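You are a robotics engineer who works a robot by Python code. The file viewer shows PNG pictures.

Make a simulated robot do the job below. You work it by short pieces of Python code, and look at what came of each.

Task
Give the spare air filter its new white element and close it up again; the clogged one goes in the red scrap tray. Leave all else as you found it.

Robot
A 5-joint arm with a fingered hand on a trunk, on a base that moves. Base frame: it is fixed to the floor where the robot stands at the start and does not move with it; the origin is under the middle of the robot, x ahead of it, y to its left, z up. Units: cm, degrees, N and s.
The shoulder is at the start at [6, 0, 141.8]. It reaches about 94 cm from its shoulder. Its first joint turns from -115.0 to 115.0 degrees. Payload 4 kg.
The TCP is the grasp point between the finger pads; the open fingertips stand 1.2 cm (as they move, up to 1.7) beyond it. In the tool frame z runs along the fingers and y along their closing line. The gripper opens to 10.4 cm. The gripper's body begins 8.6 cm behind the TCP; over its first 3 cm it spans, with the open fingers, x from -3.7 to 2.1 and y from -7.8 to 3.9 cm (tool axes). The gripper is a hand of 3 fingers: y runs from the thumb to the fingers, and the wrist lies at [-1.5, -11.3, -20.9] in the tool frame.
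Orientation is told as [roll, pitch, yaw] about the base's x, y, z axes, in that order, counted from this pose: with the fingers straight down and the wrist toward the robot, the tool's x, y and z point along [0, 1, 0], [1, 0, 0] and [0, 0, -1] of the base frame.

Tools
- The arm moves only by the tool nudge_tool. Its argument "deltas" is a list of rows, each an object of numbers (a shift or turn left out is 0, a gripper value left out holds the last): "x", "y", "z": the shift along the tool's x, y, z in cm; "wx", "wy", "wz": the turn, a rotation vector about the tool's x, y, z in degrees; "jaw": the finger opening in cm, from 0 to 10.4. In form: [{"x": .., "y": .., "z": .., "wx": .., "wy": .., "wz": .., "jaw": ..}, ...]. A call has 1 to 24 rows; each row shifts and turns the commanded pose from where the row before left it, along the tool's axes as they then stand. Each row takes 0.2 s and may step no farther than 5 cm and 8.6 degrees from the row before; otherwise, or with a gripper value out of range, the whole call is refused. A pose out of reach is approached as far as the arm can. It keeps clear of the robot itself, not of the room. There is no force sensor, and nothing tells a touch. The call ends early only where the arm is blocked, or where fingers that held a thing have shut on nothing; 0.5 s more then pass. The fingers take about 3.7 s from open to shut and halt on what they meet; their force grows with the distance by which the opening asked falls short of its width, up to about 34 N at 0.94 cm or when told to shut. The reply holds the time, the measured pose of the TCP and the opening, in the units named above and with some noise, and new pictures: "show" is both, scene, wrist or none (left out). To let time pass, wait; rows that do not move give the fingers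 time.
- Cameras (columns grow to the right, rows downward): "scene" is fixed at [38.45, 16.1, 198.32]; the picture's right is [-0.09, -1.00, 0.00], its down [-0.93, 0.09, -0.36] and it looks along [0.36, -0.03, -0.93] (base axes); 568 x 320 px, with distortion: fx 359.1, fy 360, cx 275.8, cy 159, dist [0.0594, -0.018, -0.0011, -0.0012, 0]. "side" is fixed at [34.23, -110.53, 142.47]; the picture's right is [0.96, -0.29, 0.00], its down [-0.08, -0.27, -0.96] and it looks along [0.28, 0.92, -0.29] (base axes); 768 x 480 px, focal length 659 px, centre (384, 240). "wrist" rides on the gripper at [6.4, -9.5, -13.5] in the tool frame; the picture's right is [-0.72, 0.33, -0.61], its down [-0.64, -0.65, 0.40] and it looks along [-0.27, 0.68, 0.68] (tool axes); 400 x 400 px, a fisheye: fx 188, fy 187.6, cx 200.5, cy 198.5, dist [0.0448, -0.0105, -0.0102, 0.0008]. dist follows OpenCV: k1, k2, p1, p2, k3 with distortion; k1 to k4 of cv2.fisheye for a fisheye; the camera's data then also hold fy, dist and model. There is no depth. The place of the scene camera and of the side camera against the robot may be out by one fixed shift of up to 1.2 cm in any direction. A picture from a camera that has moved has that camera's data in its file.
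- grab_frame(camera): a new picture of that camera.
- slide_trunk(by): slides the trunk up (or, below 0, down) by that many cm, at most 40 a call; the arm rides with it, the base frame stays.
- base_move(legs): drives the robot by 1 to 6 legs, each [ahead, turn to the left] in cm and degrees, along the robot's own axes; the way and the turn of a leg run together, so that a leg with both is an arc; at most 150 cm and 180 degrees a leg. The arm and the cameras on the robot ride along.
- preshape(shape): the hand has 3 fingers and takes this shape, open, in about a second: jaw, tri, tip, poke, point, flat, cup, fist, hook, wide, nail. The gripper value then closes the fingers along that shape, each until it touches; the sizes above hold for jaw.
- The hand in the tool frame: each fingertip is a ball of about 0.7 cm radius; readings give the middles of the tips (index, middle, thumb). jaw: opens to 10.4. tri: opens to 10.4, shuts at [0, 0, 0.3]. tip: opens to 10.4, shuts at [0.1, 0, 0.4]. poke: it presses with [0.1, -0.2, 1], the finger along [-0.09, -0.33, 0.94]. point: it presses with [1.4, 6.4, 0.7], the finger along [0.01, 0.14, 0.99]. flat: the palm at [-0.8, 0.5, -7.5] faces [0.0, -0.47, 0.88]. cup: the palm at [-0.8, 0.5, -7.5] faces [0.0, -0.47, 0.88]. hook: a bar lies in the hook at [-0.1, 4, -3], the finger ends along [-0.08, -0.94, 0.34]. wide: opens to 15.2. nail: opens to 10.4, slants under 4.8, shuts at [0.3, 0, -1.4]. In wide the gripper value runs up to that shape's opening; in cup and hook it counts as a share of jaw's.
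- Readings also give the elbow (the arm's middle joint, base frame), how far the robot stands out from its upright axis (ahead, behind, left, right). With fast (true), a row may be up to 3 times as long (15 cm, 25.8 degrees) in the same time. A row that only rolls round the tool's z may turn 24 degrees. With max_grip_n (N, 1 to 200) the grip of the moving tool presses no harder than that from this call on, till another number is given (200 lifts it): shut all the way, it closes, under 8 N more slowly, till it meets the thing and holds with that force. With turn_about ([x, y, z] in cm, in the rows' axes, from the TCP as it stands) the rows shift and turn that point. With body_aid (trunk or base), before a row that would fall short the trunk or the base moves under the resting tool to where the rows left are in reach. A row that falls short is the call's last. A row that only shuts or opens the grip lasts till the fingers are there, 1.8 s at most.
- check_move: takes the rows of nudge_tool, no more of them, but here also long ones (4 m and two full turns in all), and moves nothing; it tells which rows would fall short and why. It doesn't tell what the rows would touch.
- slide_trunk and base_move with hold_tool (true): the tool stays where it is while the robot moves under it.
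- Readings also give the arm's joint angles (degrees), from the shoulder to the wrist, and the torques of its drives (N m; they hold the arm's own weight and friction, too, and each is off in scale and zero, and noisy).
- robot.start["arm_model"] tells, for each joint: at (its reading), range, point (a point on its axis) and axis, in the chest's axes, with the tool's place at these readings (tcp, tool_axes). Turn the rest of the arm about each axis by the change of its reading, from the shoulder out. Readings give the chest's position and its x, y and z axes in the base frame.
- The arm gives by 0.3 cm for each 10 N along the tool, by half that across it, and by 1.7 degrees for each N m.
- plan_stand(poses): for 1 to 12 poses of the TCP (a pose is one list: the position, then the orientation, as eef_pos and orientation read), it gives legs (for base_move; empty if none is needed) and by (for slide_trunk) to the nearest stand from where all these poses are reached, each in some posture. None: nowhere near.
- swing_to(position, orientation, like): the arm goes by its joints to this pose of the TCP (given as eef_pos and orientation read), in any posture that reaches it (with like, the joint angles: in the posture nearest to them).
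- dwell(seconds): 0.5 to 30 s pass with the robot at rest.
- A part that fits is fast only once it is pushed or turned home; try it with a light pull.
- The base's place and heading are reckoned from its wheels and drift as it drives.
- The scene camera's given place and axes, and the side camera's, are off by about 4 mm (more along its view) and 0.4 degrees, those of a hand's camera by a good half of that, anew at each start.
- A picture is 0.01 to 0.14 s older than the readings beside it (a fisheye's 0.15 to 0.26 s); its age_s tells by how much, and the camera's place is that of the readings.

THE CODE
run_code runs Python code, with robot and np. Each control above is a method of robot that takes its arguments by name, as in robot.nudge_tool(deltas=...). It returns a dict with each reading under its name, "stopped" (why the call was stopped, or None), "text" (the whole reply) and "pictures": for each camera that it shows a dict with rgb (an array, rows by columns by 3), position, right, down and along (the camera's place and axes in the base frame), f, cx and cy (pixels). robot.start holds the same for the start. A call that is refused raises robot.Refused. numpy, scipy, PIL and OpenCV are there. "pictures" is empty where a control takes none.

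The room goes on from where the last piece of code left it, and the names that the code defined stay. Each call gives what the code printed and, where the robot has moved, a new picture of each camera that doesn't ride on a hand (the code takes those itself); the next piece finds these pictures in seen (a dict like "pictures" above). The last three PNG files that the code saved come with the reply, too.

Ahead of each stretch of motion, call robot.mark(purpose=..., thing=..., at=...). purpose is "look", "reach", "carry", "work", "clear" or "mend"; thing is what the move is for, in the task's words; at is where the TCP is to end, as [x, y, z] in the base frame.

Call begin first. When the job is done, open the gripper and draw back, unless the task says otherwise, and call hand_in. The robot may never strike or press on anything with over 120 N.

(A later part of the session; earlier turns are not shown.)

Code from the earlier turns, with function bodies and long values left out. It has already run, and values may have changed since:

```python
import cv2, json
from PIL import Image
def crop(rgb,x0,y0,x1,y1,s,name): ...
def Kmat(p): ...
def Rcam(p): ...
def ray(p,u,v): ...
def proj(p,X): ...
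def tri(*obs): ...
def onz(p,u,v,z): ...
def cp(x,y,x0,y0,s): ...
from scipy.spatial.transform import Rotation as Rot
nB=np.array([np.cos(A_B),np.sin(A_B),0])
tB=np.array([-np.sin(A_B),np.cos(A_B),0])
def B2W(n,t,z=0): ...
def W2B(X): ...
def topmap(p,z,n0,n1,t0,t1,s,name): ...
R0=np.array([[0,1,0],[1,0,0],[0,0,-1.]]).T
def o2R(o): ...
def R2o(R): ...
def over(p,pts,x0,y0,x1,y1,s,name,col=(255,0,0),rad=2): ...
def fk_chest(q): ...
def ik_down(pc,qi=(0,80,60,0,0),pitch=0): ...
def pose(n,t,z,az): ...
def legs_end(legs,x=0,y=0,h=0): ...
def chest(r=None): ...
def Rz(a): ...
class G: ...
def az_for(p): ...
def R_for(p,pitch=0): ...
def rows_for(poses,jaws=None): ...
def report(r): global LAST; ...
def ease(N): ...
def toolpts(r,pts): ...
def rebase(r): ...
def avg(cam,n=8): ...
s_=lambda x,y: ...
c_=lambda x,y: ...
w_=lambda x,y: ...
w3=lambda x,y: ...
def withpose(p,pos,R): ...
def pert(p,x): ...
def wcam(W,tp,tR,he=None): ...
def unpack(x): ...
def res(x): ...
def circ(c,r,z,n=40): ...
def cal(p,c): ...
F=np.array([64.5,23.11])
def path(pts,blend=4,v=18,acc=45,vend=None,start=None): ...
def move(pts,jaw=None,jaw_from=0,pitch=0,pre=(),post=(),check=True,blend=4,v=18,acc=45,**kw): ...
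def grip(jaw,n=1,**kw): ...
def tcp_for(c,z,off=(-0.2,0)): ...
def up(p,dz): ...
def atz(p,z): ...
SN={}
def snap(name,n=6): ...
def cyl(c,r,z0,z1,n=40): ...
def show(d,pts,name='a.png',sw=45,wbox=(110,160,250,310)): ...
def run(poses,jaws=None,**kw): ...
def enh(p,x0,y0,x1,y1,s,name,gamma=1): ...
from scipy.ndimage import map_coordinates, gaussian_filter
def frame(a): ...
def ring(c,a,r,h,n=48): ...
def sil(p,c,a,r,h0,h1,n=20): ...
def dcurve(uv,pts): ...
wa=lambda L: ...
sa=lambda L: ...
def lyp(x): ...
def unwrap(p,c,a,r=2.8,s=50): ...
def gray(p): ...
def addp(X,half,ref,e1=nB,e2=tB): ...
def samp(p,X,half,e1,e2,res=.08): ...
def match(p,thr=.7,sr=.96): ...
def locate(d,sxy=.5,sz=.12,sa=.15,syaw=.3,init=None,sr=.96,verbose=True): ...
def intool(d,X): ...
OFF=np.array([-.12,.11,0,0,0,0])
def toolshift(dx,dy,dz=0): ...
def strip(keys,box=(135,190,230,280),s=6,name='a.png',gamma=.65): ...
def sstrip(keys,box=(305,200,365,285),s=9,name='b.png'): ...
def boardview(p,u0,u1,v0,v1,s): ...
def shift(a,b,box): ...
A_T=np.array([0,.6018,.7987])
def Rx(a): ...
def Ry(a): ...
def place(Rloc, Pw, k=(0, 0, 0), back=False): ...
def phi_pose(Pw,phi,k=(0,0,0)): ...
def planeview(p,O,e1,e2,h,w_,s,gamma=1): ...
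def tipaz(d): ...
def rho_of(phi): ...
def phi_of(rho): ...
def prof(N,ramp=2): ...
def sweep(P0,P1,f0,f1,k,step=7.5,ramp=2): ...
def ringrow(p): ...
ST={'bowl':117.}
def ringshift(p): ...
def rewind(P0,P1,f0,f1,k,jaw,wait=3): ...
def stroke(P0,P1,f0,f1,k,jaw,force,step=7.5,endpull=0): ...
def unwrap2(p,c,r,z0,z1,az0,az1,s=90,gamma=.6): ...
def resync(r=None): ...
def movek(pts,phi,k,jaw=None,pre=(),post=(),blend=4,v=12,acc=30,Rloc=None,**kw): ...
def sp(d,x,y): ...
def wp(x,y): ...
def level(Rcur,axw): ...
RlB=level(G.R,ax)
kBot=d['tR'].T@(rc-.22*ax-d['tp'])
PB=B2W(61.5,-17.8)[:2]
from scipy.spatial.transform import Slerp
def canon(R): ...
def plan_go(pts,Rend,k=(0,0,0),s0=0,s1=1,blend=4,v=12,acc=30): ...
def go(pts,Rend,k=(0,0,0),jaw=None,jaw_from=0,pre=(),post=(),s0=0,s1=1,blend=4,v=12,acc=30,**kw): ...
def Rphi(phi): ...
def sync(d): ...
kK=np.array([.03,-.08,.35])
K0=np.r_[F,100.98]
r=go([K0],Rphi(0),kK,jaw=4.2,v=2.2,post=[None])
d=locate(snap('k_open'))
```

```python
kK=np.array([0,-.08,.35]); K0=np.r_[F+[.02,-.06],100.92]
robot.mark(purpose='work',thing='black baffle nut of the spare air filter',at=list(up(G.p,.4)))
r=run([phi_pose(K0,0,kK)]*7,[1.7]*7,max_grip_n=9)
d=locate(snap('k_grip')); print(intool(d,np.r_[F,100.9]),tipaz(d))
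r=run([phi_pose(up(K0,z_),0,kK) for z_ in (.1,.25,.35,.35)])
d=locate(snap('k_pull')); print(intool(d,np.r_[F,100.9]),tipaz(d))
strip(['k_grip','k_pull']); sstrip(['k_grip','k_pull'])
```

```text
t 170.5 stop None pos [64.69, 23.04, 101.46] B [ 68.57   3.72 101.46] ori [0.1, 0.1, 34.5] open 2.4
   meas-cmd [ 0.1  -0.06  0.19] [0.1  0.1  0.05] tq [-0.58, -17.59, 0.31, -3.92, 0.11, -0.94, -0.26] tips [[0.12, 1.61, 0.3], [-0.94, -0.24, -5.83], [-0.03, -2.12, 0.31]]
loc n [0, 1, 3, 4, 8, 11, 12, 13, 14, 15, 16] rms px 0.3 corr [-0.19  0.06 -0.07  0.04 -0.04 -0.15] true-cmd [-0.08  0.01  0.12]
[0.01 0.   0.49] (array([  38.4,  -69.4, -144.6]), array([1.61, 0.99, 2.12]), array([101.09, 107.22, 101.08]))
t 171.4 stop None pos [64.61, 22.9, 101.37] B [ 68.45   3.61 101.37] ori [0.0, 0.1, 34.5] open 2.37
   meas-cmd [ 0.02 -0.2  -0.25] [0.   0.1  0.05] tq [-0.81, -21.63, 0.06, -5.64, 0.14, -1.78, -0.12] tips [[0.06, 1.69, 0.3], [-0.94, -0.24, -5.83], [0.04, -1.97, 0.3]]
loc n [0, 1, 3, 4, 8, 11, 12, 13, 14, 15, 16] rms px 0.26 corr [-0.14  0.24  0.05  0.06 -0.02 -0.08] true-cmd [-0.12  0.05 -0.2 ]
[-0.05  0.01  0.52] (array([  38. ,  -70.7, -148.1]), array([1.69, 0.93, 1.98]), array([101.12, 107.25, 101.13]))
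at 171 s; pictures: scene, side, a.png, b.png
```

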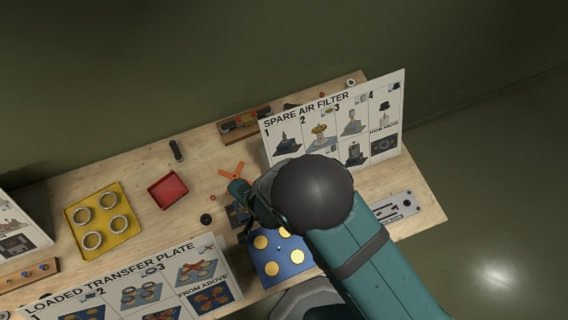

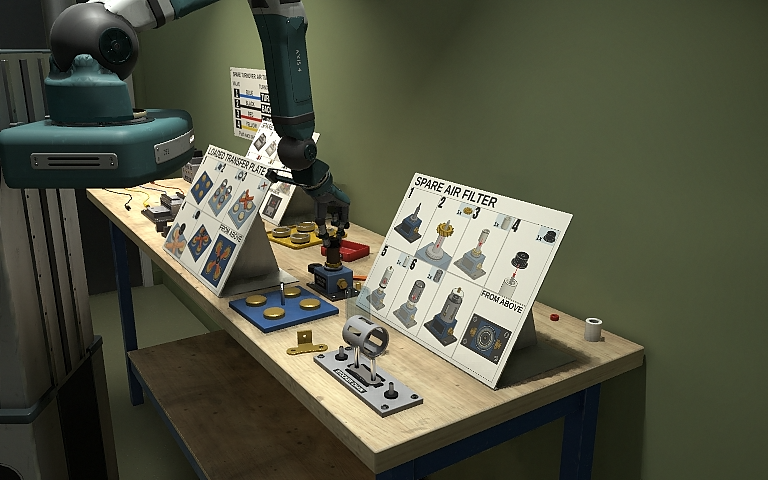

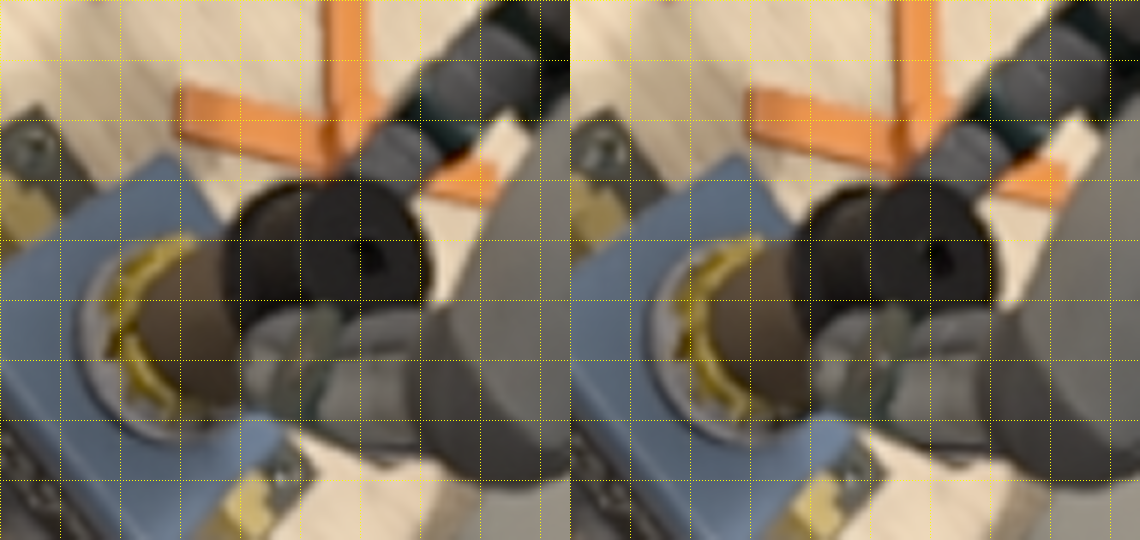

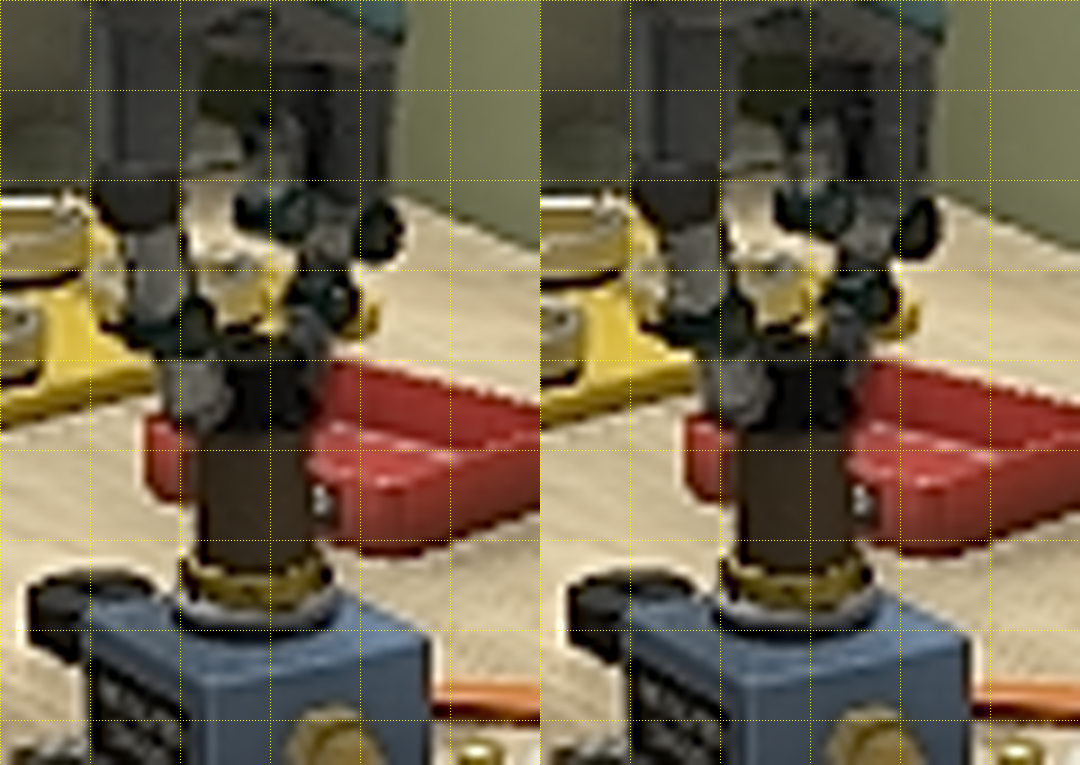

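```python
kK=np.array([0,0,.35]); Kc=G.p+G.R@kK+[0,0,-.25]; print(Kc)
robot.mark(purpose='work',thing='black baffle nut of the spare air filter',at=list(phi_pose(Kc,45,kK)[0]))
poses=[phi_pose(Kc,0,kK)]*3+sweep(Kc,Kc,0,45,kK,step=5)
r=run(poses+poses[-1:],[1.2]*(len(poses)+1),max_grip_n=20); ST['nut']=47.
d=locate(snap('k_t0')); print(intool(d,np.r_[F,100.9]),tipaz(d))
def nutshift(a,b): return shift(a,b,(323,243,343,252))
print(nutshift(SN['g_fell2']['S'],d['S']))
show(d,np.vstack([cyl(F,1.25,100.2,101.55),circ(F,1.7,100.2)]))
```

```text
[ 64.58597311  23.09524984 101.02      ]
t 175.4 stop None pos [64.36, 23.02, 101.28] B [ 68.25   3.79 101.28] ori [-44.7, -0.2, 82.2] open 2.15
   meas-cmd [ 0.02 -0.11  0.01] [ 0.3 -0.2  0. ] tq [-1.04, -17.72, 0.34, -3.66, 0.15, -1.25, -0.27] tips [[-0.06, 1.62, 0.36], [-0.92, -0.15, -5.91], [0.0, -1.93, 0.25]]
loc n [0, 1, 2, 4, 11, 12, 13, 14] rms px 0.41 corr [-0.08  0.12 -0.04 -0.01 -0.02 -0.21] true-cmd [-0.06  0.01 -0.03]
[ 0.08 -0.    0.39] (array([ 79.4, 174.5, -99.4]), array([1.62, 3.73, 1.93]), array([101.03, 106.08, 101.05]))
[-0.12  0.43  0.77  4.76]
at 175 s; pictures: scene, side, a.png
```

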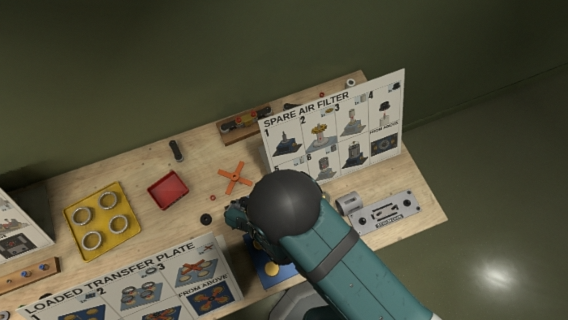

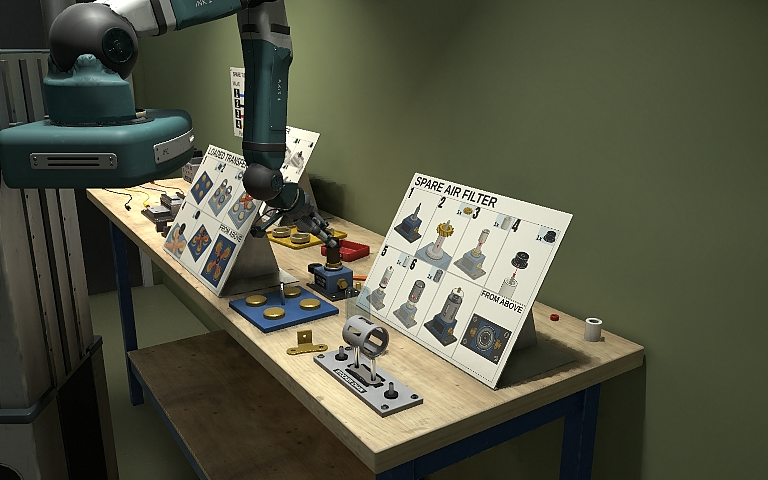

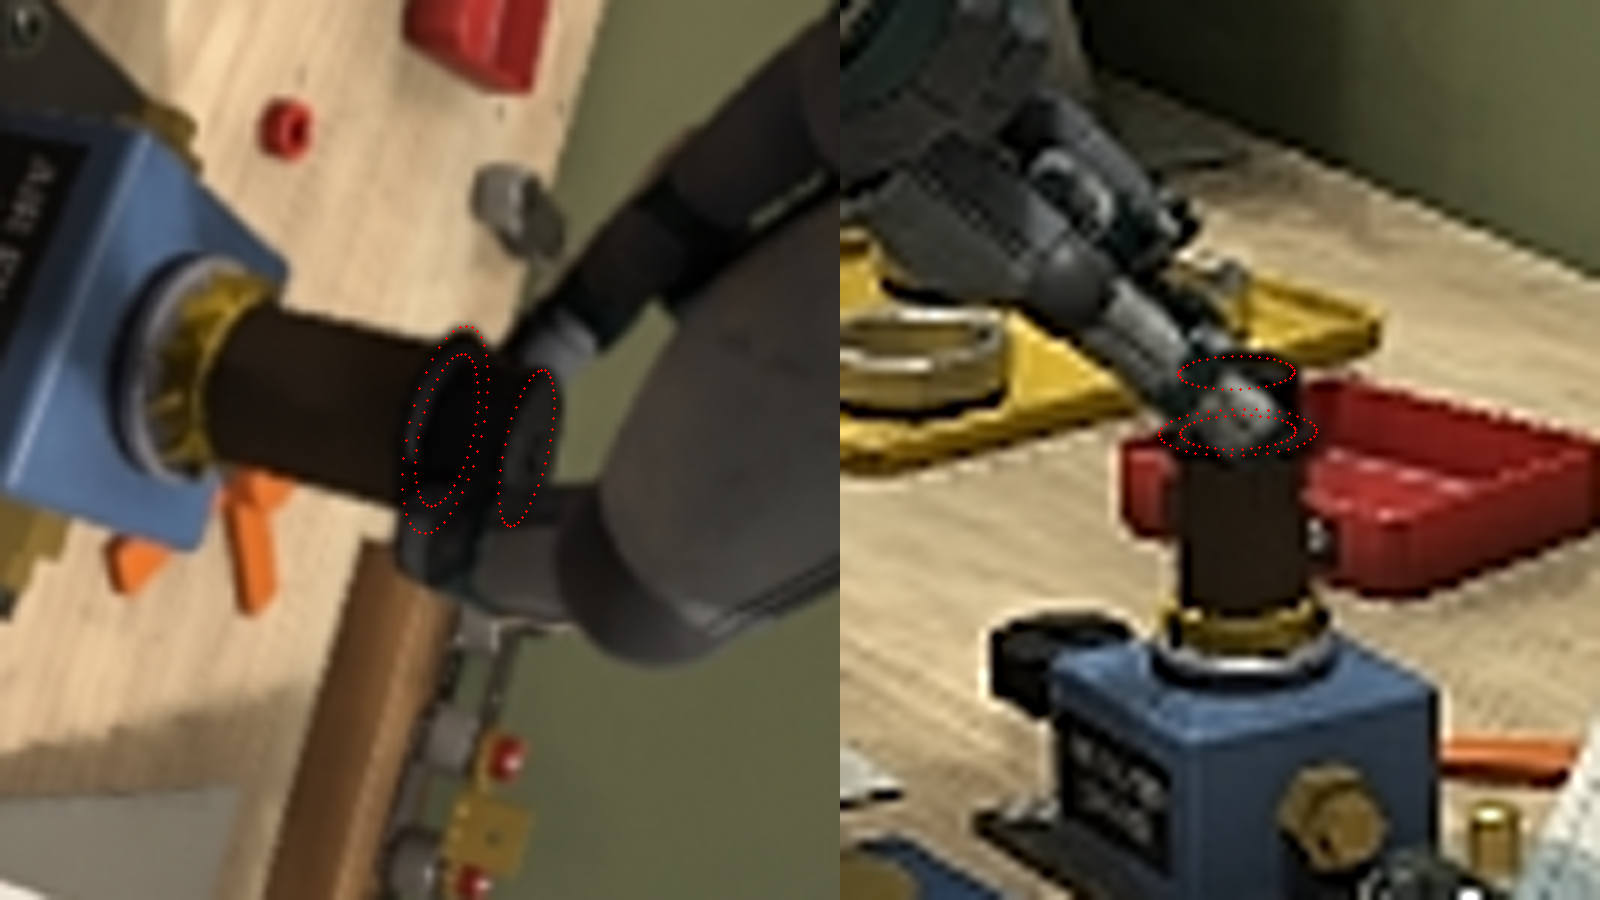

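```python
import io,contextlib
def quiet(f,*a,**k):
    with contextlib.redirect_stdout(io.StringIO()): return f(*a,**k)
def full_stroke(name,Pax,f0,f1,k,jopen,jshut,force,dz,endpull,closerows=6,step=8.0,fend=None,unload=0):
    # from f1 (gripping) : open, wind to f0, grip, turn to f1 (or fend)
    Pn=G.p+G.R@k+[0,0,-unload]
    poses=[phi_pose(Pn,f1,k)]*2+sweep(Pn,Pax,f1,f0,k,step=8.4); poses+=poses[-1:]
    r=quiet(run,poses,[jopen]*len(poses)); assert not r['stopped'],r['text']
    d=locate(snap(name+'o',3),verbose=False); err=d['tp']+d['tR']@k-Pax; assert np.linalg.norm(err)<.6,err
    G.p=G.p+.8*err
    r=quiet(run,[phi_pose(Pax,f0,k)]*closerows,[jshut]*closerows,max_grip_n=force); assert not r['stopped'],r['text']; t0=r['fingertips']
    poses=sweep(Pax,up(Pax,dz),f0,f1 if fend is None else fend,k,step=step); poses+=poses[-1:]; N=len(poses)
    poses=[(up(p,endpull*np.clip((i-(N-6))/4,0,1)),R) for i,(p,R) in enumerate(poses)]
    r=quiet(run,poses); d=locate(snap(name),verbose=False)
    print(name,'t',r['time_s'],'err',err.round(2),'tips0',t0[0],t0[2],'tips1',r['fingertips'],'tq',r['joint torques'],'z',tipaz(d)[2],'ori err',(np.array(r['orientation'])-R2o(G.R)).round(1),r['stopped'])
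    return r,d
keys=[]; Kz=100.95; un=0
for i in range(3):
    robot.mark(purpose='work',thing='black baffle nut of the spare air filter',at=list(phi_pose(np.r_[F,Kz],45,kK)[0]))
    ST['nut']+=94; k='k_s%d'%ST['nut']; keys.append(k)
    r,d=full_stroke(k,np.r_[F,Kz],-45,45,kK,4.0,1.6,9,.08,.3,unload=un); un=.25; Kz+=.03
    if r['joint torques'][5]>-1.55 or r['stopped']: break
strip(keys,box=(140,195,225,270),s=6); sstrip([k+'o' for k in keys])
```

```text
k_s141 t 186.5 err [-0.01  0.06 -0.08] tips0 [0.12, 1.78, 0.25] [0.16, -2.13, 0.38] tips1 [[0.08, 1.69, 0.33], [-0.9, -0.23, -5.79], [0.01, -1.86, 0.21]] tq [0.2, -20.58, 0.36, -4.33, 0.1, -2.05, -0.42] z [101.05 106.09 101.19] ori err [0.4 0.1 0. ] None
k_s235 t 196.9 err [-0.01  0.05 -0.06] tips0 [0.02, 1.81, 0.34] [-0.07, -2.04, 0.33] tips1 [[0.06, 1.86, 0.41], [-0.86, -0.35, -5.8], [0.09, -1.89, 0.31]] tq [-0.18, -19.28, 0.67, -3.31, 0.15, -1.77, -0.38] z [101.05 106.13 101.1 ] ori err [ 0.4  0.  -0.1] None
k_s329 t 207.8 err [-0.04  0.06  0.02] tips0 [0.08, 1.63, 0.3] [0.14, -2.01, 0.33] tips1 [[0.08, 1.63, 0.3], [-0.79, -0.37, -5.77], [0.1, -1.94, 0.26]] tq [0.91, -19.05, 0.31, -3.59, 0.15, -1.76, -0.42] z [101.1  106.02 101.1 ] ori err [ 0.2 -0.2 -0.1] None
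at 208 s; pictures: scene, side, a.png, b.png
```

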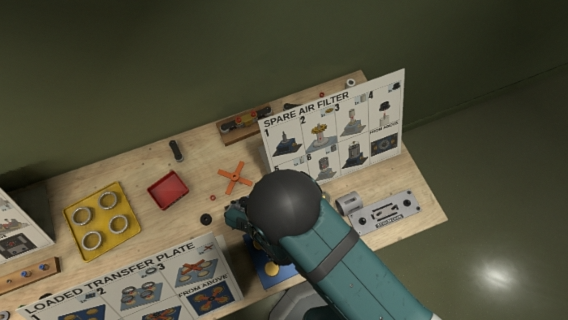

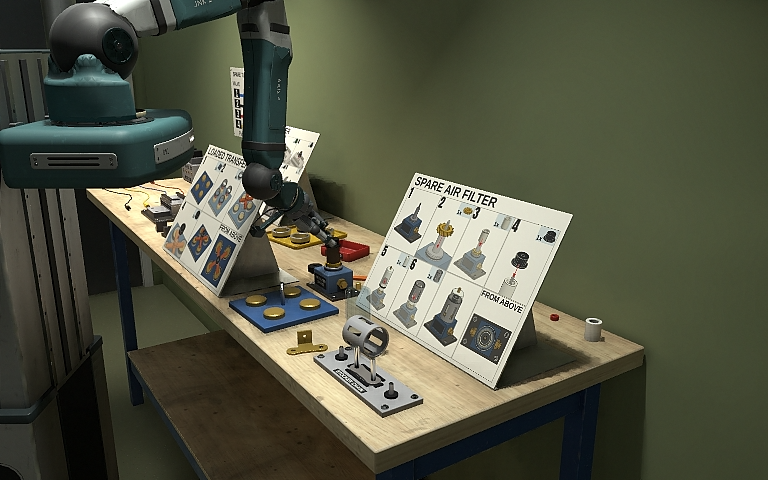

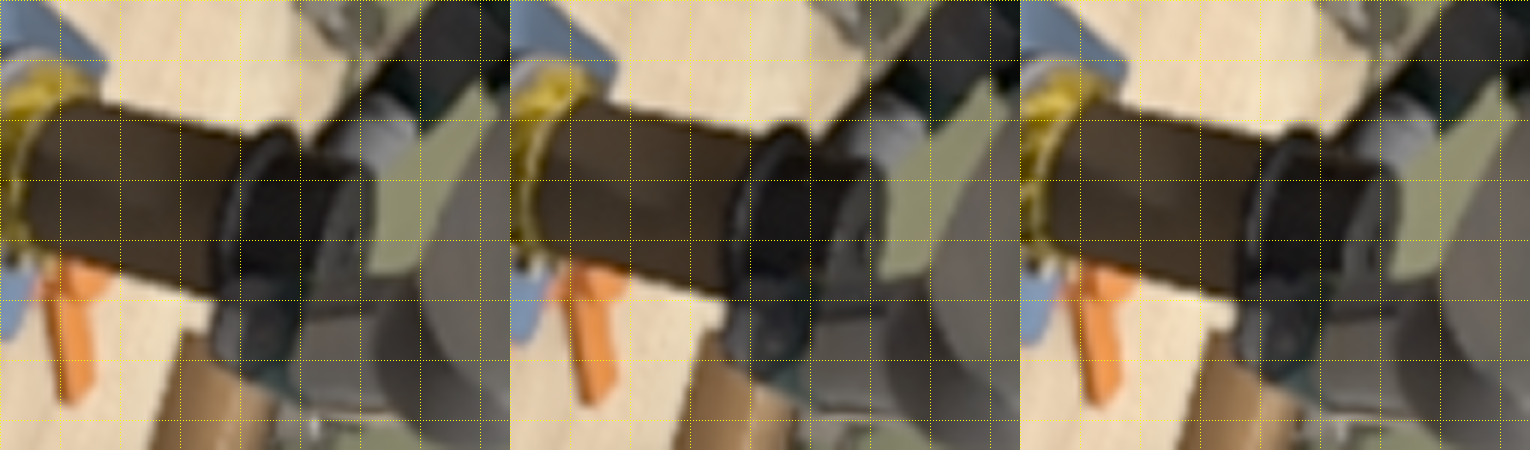

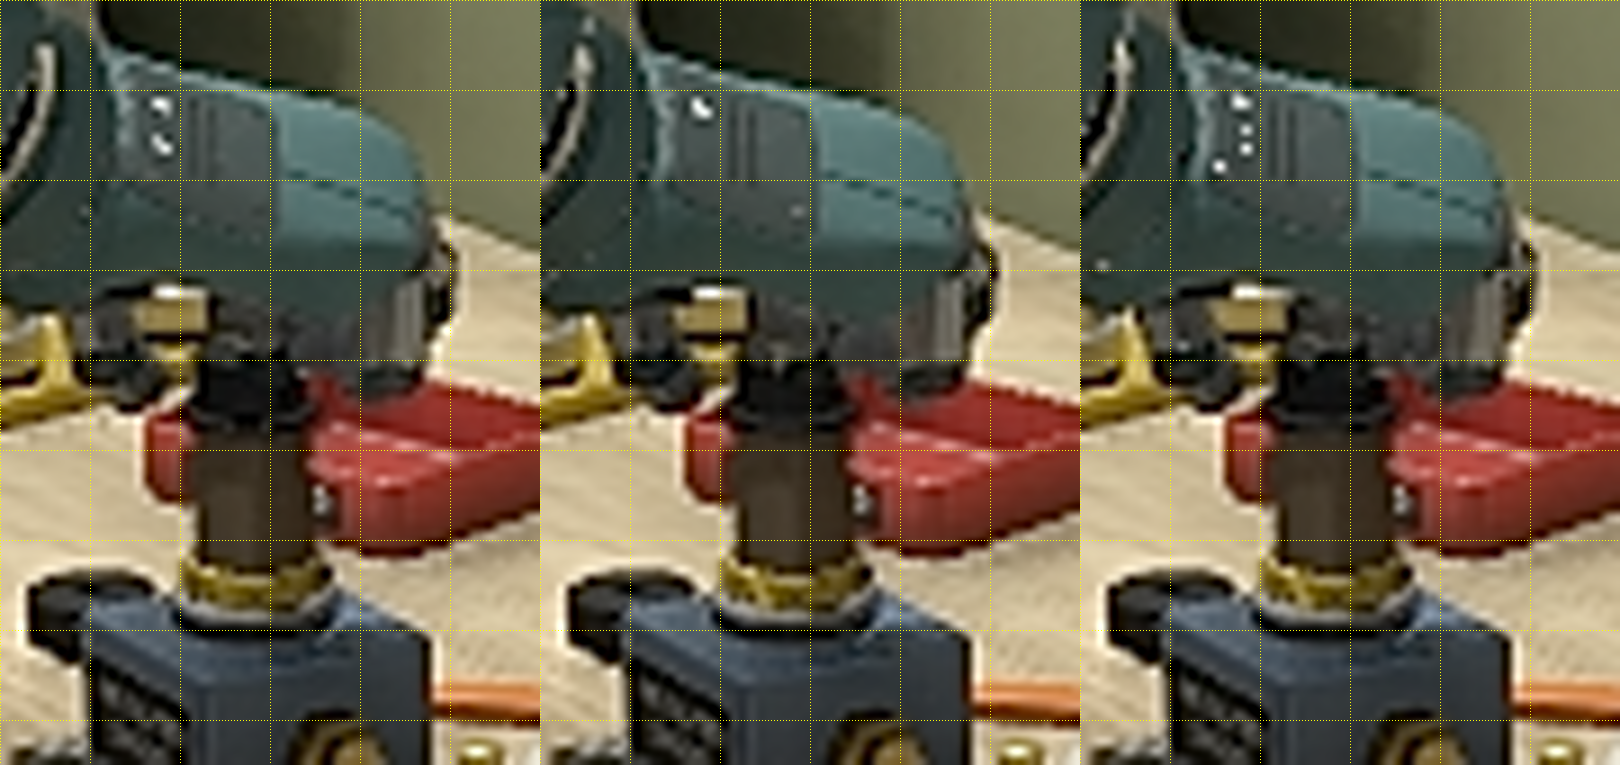

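```python
def nutrise(d):
    v=d['W']['position'][:2]-F; a0=np.degrees(np.arctan2(v[1],v[0]))
    im=unwrap2(d['W'],F,1.25,100.5,103.5,a0+180-12,a0+180+12,100).astype(float); pr=gaussian_filter(im.mean((1,2)),2); zs=103.5-np.arange(len(pr))/100
    wv=np.clip(-np.gradient(pr),0,None)**3*(zs>101.1)*(zs<102.9); top=(wv*zs).sum()/wv.sum()
    im=unwrap2(d['W'],F,1.5,95.8,97.2,a0-25,a0+25,100).astype(float); pr=gaussian_filter(im[...,1].mean(1),2); zs=97.2-np.arange(len(pr))/100
    wv=np.clip(-np.gradient(pr),0,None)**3; bot=(wv*zs).sum()/wv.sum()
    return round(top,2),round(bot,2),round(top-bot,2)
for k in ['k_t0']+keys: print(k,nutrise(SN[k]))
keys=[]; last=nutrise(d)[2]
for i in range(4):
    robot.mark(purpose='work',thing='black baffle nut of the spare air filter',at=list(phi_pose(np.r_[F,Kz],45,kK)[0]))
    ST['nut']+=94; k='k_s%d'%ST['nut']; keys.append(k)
    r,d=full_stroke(k,np.r_[F,Kz],-45,45,kK,4.0,1.6,9,.08,.35,unload=un); Kz+=.03; nr=nutrise(d); print(nr)
    if r['joint torques'][5]>-1.45 or r['stopped'] or nr[2]-last>.2: break
    last=nr[2]
strip(keys[-3:],box=(130,195,225,270),s=6); sstrip(keys[-3:])
```

```text
k_t0 (np.float64(101.7), np.float64(96.29), np.float64(5.41))
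k_s141 (np.float64(101.69), np.float64(96.28), np.float64(5.41))
k_s235 (np.float64(101.75), np.float64(96.3), np.float64(5.45))
k_s329 (np.float64(101.76), np.float64(96.25), np.float64(5.52))
k_s423 t 217.9 err [-0.14 -0.09 -0.23] tips0 [-0.05, 1.73, 0.18] [-0.01, -2.05, 0.32] tips1 [[0.04, 1.68, 0.21], [-0.9, -0.32, -5.89], [0.11, -2.04, 0.26]] tq [-0.03, -21.82, 0.05, -5.33, 0.1, -2.67, -0.51] z [101.37 106.39 101.3 ] ori err [ 0.5  0.1 -0.3] None
(np.float64(101.79), np.float64(96.27), np.float64(5.52))
k_s517 t 228.1 err [ 0.11  0.11 -0.12] tips0 [-0.02, 1.76, 0.44] [0.0, -2.03, 0.3] tips1 [[0.11, 1.73, 0.39], [-0.81, -0.26, -5.83], [0.23, -2.04, 0.23]] tq [-0.16, -21.19, 0.38, -4.39, 0.12, -2.53, -0.46] z [101.24 106.31 101.27] ori err [0.3 0.1 0. ] None
(np.float64(101.8), np.float64(96.14), np.float64(5.66))
k_s611 t 238.7 err [ 0.02 -0.   -0.02] tips0 [0.03, 1.84, 0.33] [0.05, -2.03, 0.31] tips1 [[0.1, 1.6, 0.28], [-0.94, -0.24, -5.86], [0.11, -2.1, 0.27]] tq [-0.55, -20.37, 0.52, -3.87, 0.12, -1.99, -0.35] z [101.4  106.46 101.38] ori err [-0.1 -0.2  0. ] None
(np.float64(101.82), np.float64(96.07), np.float64(5.75))
k_s705 t 249.1 err [-0.08  0.   -0.01] tips0 [0.01, 1.81, 0.41] [-0.02, -1.94, 0.28] tips1 [[0.11, 1.75, 0.5], [-0.82, -0.26, -5.83], [0.12, -1.88, 0.33]] tq [-0.38, -20.33, 0.6, -3.76, 0.13, -2.13, -0.47] z [101.09 106.24 101.2 ] ori err [ 0.2 -0.2  0. ] None
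(np.float64(101.83), np.float64(96.28), np.float64(5.55))
at 249 s; pictures: scene, side, a.png, b.png
```

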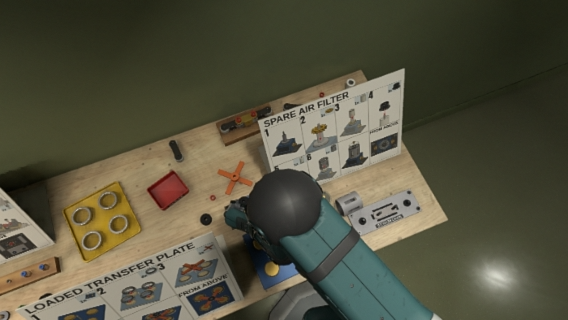

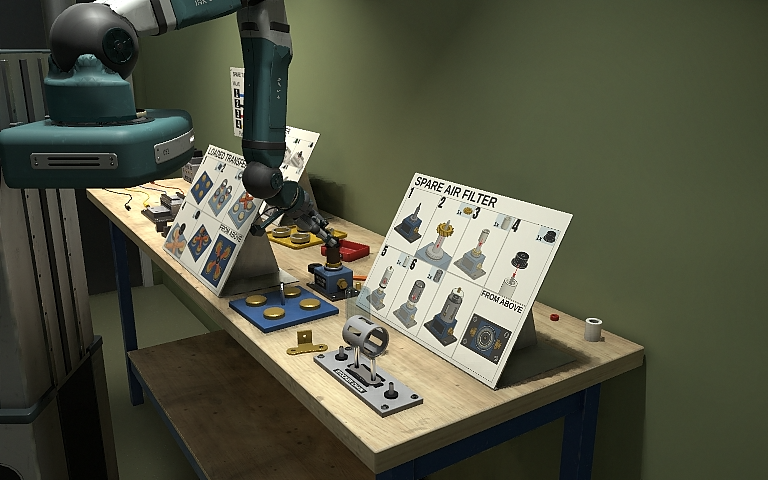

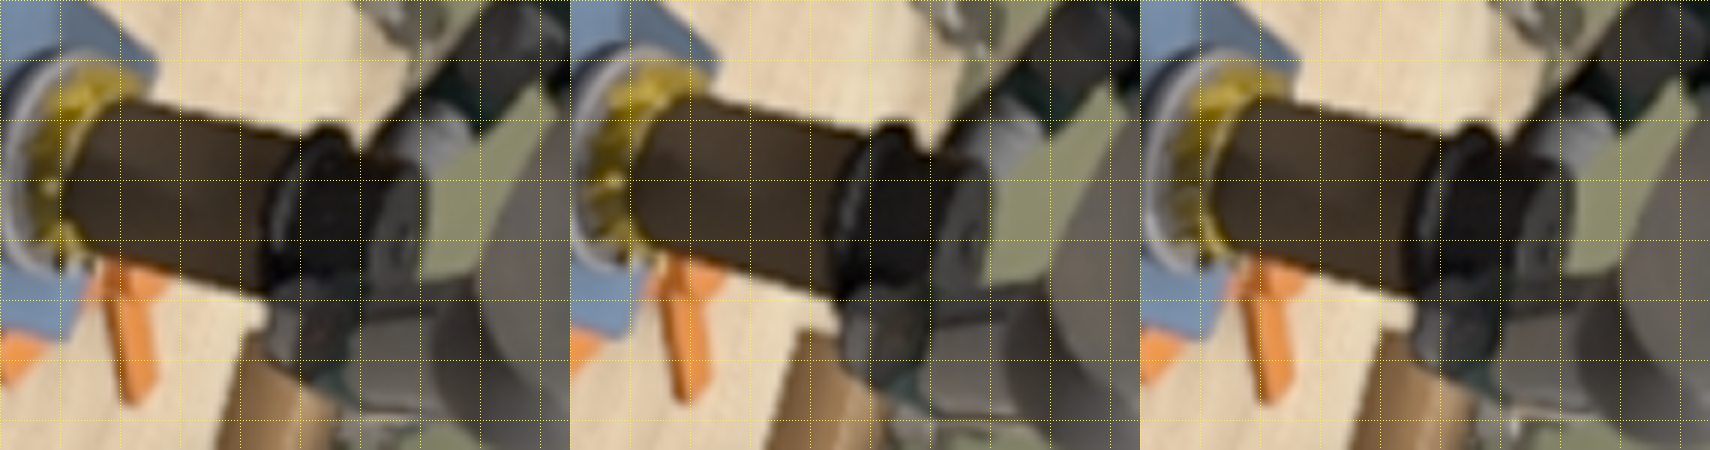

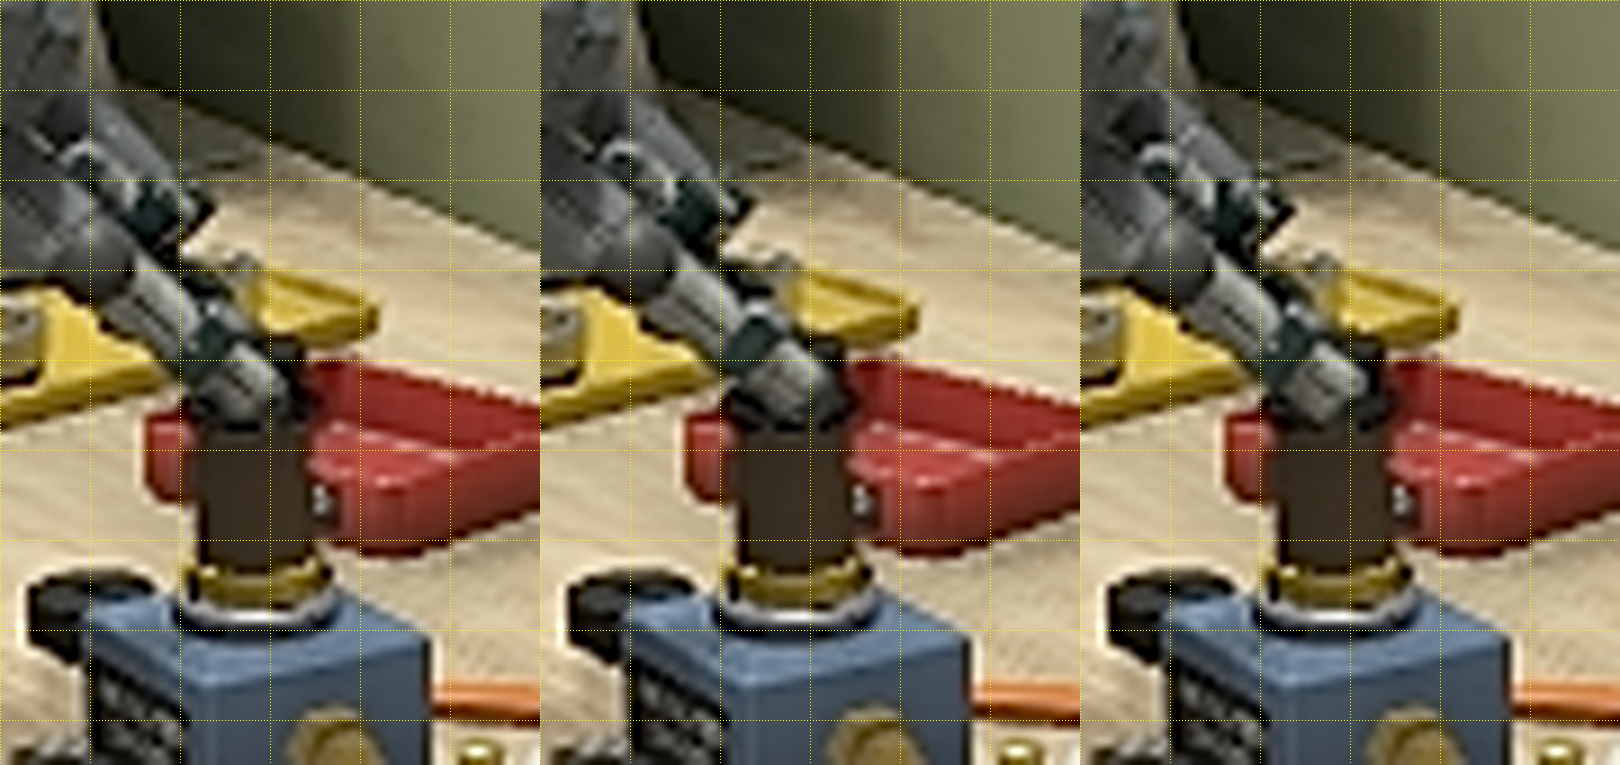

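```python
keys=[]; last=nutrise(d)[0]; Kz=101.08
for i in range(5):
    robot.mark(purpose='work',thing='black baffle nut of the spare air filter',at=list(phi_pose(np.r_[F,Kz],45,kK)[0]))
    ST['nut']+=94; k='k_s%d'%ST['nut']; keys.append(k)
    r,d=full_stroke(k,np.r_[F,Kz],-45,45,kK,4.0,1.6,8,.06,.35,unload=un); Kz+=.02; nr=nutrise(d); print(nr)
    if r['joint torques'][5]>-1.45 or r['stopped'] or nr[0]-last>.15: break
    last=nr[0]
strip(keys[-3:],box=(130,195,225,270),s=6); sstrip(keys[-3:])
```

```text
k_s799 t 259.4 err [-0.18 -0.01 -0.  ] tips0 [0.0, 1.76, 0.23] [0.08, -1.98, 0.28] tips1 [[0.11, 1.71, 0.24], [-1.0, -0.19, -5.79], [0.08, -1.98, 0.28]] tq [-0.42, -20.81, 0.22, -4.08, 0.09, -2.2, -0.35] z [101.27 106.33 101.25] ori err [ 0.4  0.  -0.2] None
(np.float64(101.87), np.float64(96.38), np.float64(5.49))
k_s893 t 269.6 err [ 0.07  0.09 -0.05] tips0 [0.0, 1.65, 0.45] [0.12, -2.04, 0.24] tips1 [[0.1, 1.66, 0.42], [-0.78, -0.19, -5.89], [0.12, -2.04, 0.24]] tq [0.9, -20.84, 0.53, -4.48, 0.13, -2.23, -0.51] z [101.21 106.32 101.3 ] ori err [ 0.5 -0.2 -0.2] None
(np.float64(101.92), np.float64(96.28), np.float64(5.64))
k_s987 t 279.7 err [-0.1  -0.14 -0.14] tips0 [0.06, 1.7, 0.38] [-0.04, -2.13, 0.31] tips1 [[-0.04, 1.54, 0.45], [-0.94, -0.18, -5.84], [0.08, -2.07, 0.33]] tq [0.62, -21.25, 0.53, -4.83, 0.15, -2.37, -0.51] z [101.32 106.42 101.33] ori err [0.1 0.2 0. ] None
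(np.float64(101.88), np.float64(96.31), np.float64(5.57))
k_s1081 t 290.0 err [ 0.06  0.01 -0.11] tips0 [-0.02, 1.78, 0.32] [0.05, -2.08, 0.32] tips1 [[0.09, 1.7, 0.34], [-0.85, -0.21, -5.89], [0.2, -2.03, 0.26]] tq [-0.14, -21.25, 0.57, -4.96, 0.14, -2.33, -0.42] z [101.39 106.48 101.37] ori err [ 0.3  0.  -0.1] None
(np.float64(101.81), np.float64(96.32), np.float64(5.5))
k_s1175 t 300.7 err [-0.11  0.08 -0.01] tips0 [0.05, 1.82, 0.41] [0.05, -2.01, 0.29] tips1 [[0.03, 1.66, 0.42], [-0.8, -0.2, -5.75], [0.05, -2.01, 0.29]] tq [-0.6, -20.53, 0.52, -3.43, 0.17, -2.0, -0.41] z [101.37 106.31 101.42] ori err [ 0.1 -0.3 -0.1] None
(np.float64(101.83), np.float64(96.26), np.float64(5.57))
at 301 s; pictures: scene, side, a.png, b.png
```

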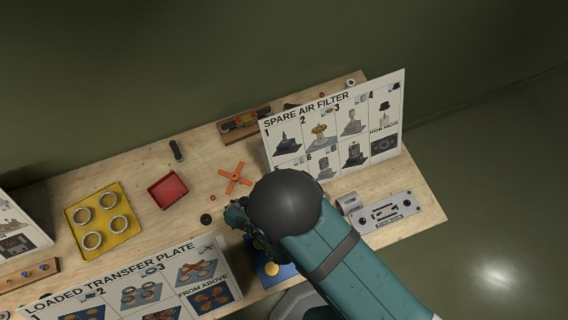

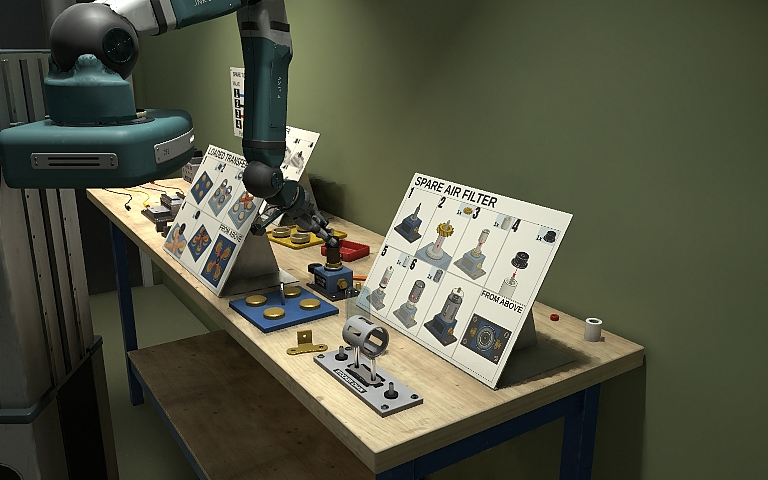

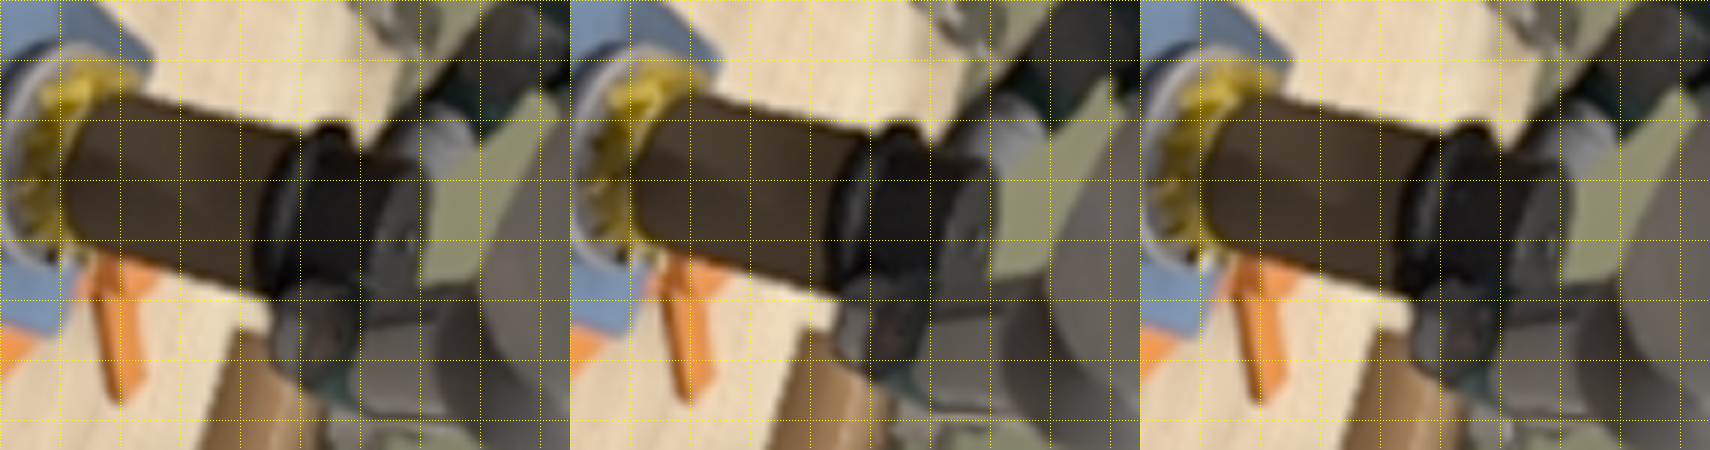

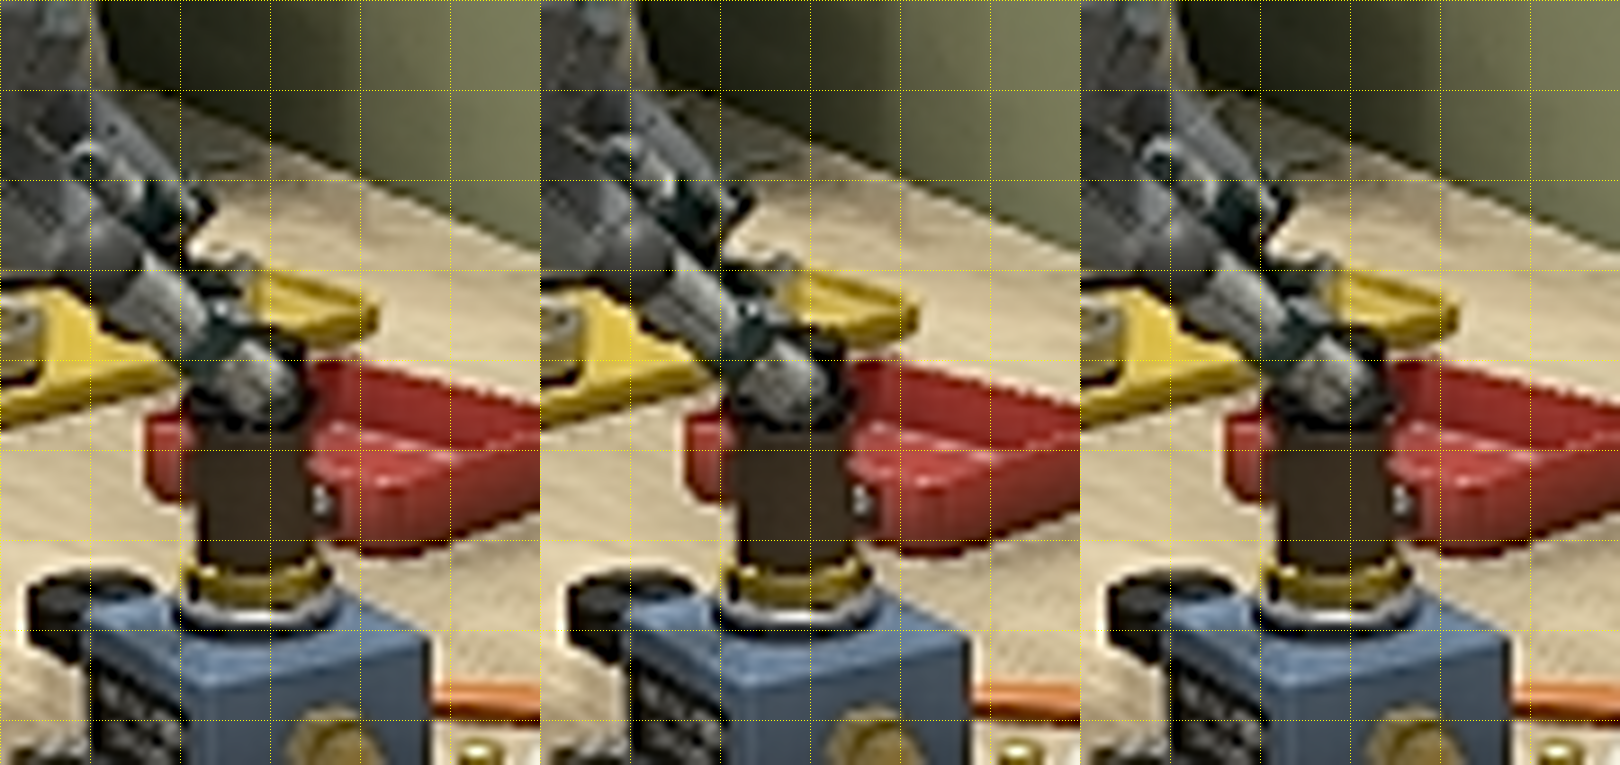

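```python
allk=['k_t0']+[k for k in SN if k.startswith('k_s') and not k.endswith('o')]
ims=[]
for k in allk:
    d=SN[k]; f=d['S']['f32']
    print(k,'top',(f[234:240,336:338,0].sum()/2/190).round(2),'flange',(f[240:245,339:341,0].sum()/2/100).round(2),(f[245:249,339:341,0].sum()/2/100).round(2))
    v=d['W']['position'][:2]-F; a0=np.degrees(np.arctan2(v[1],v[0]))
    im=unwrap2(d['W'],F,1.55,94.5,102.8,a0-30,a0+10,110,.4); im[55::110,::4]=(255,0,0); ims.append(im[:,:118])
Image.fromarray(np.hstack(ims)).save('a.png')
ims=[cv2.resize(SN[k]['S']['rgb'][230:255,330:345],None,fx=8,fy=24,interpolation=cv2.INTER_NEAREST) for k in allk]
Image.fromarray(((np.hstack(ims)/255)**.55*255).astype(np.uint8)).save('b.png')
ims=[planeview(SN[k+'o']['W'],np.r_[F,101.75],nB,-tB,1.6,1.6,110,.4) for k in allk[1:]]
Image.fromarray(np.vstack([np.hstack(ims[i:i+4]) for i in (0,4,8)])).save('c.png')
```

```text
k_t0 top 3.81 flange 3.41 2.22
k_s141 top 3.81 flange 3.33 2.21
k_s235 top 3.72 flange 3.24 2.21
k_s329 top 3.65 flange 2.94 2.23
k_s423 top 3.66 flange 3.1 2.23
k_s517 top 3.58 flange 2.66 2.3
k_s611 top 3.49 flange 2.81 2.42
k_s705 top 3.54 flange 2.75 2.36
k_s799 top 3.23 flange 2.77 2.48
k_s893 top 3.14 flange 2.7 2.35
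k_s987 top 3.07 flange 2.66 2.52
k_s1081 top 2.97 flange 2.52 2.54
k_s1175 top 2.72 flange 2.64 2.64
at 301 s; pictures: a.png, b.png, c.png
```

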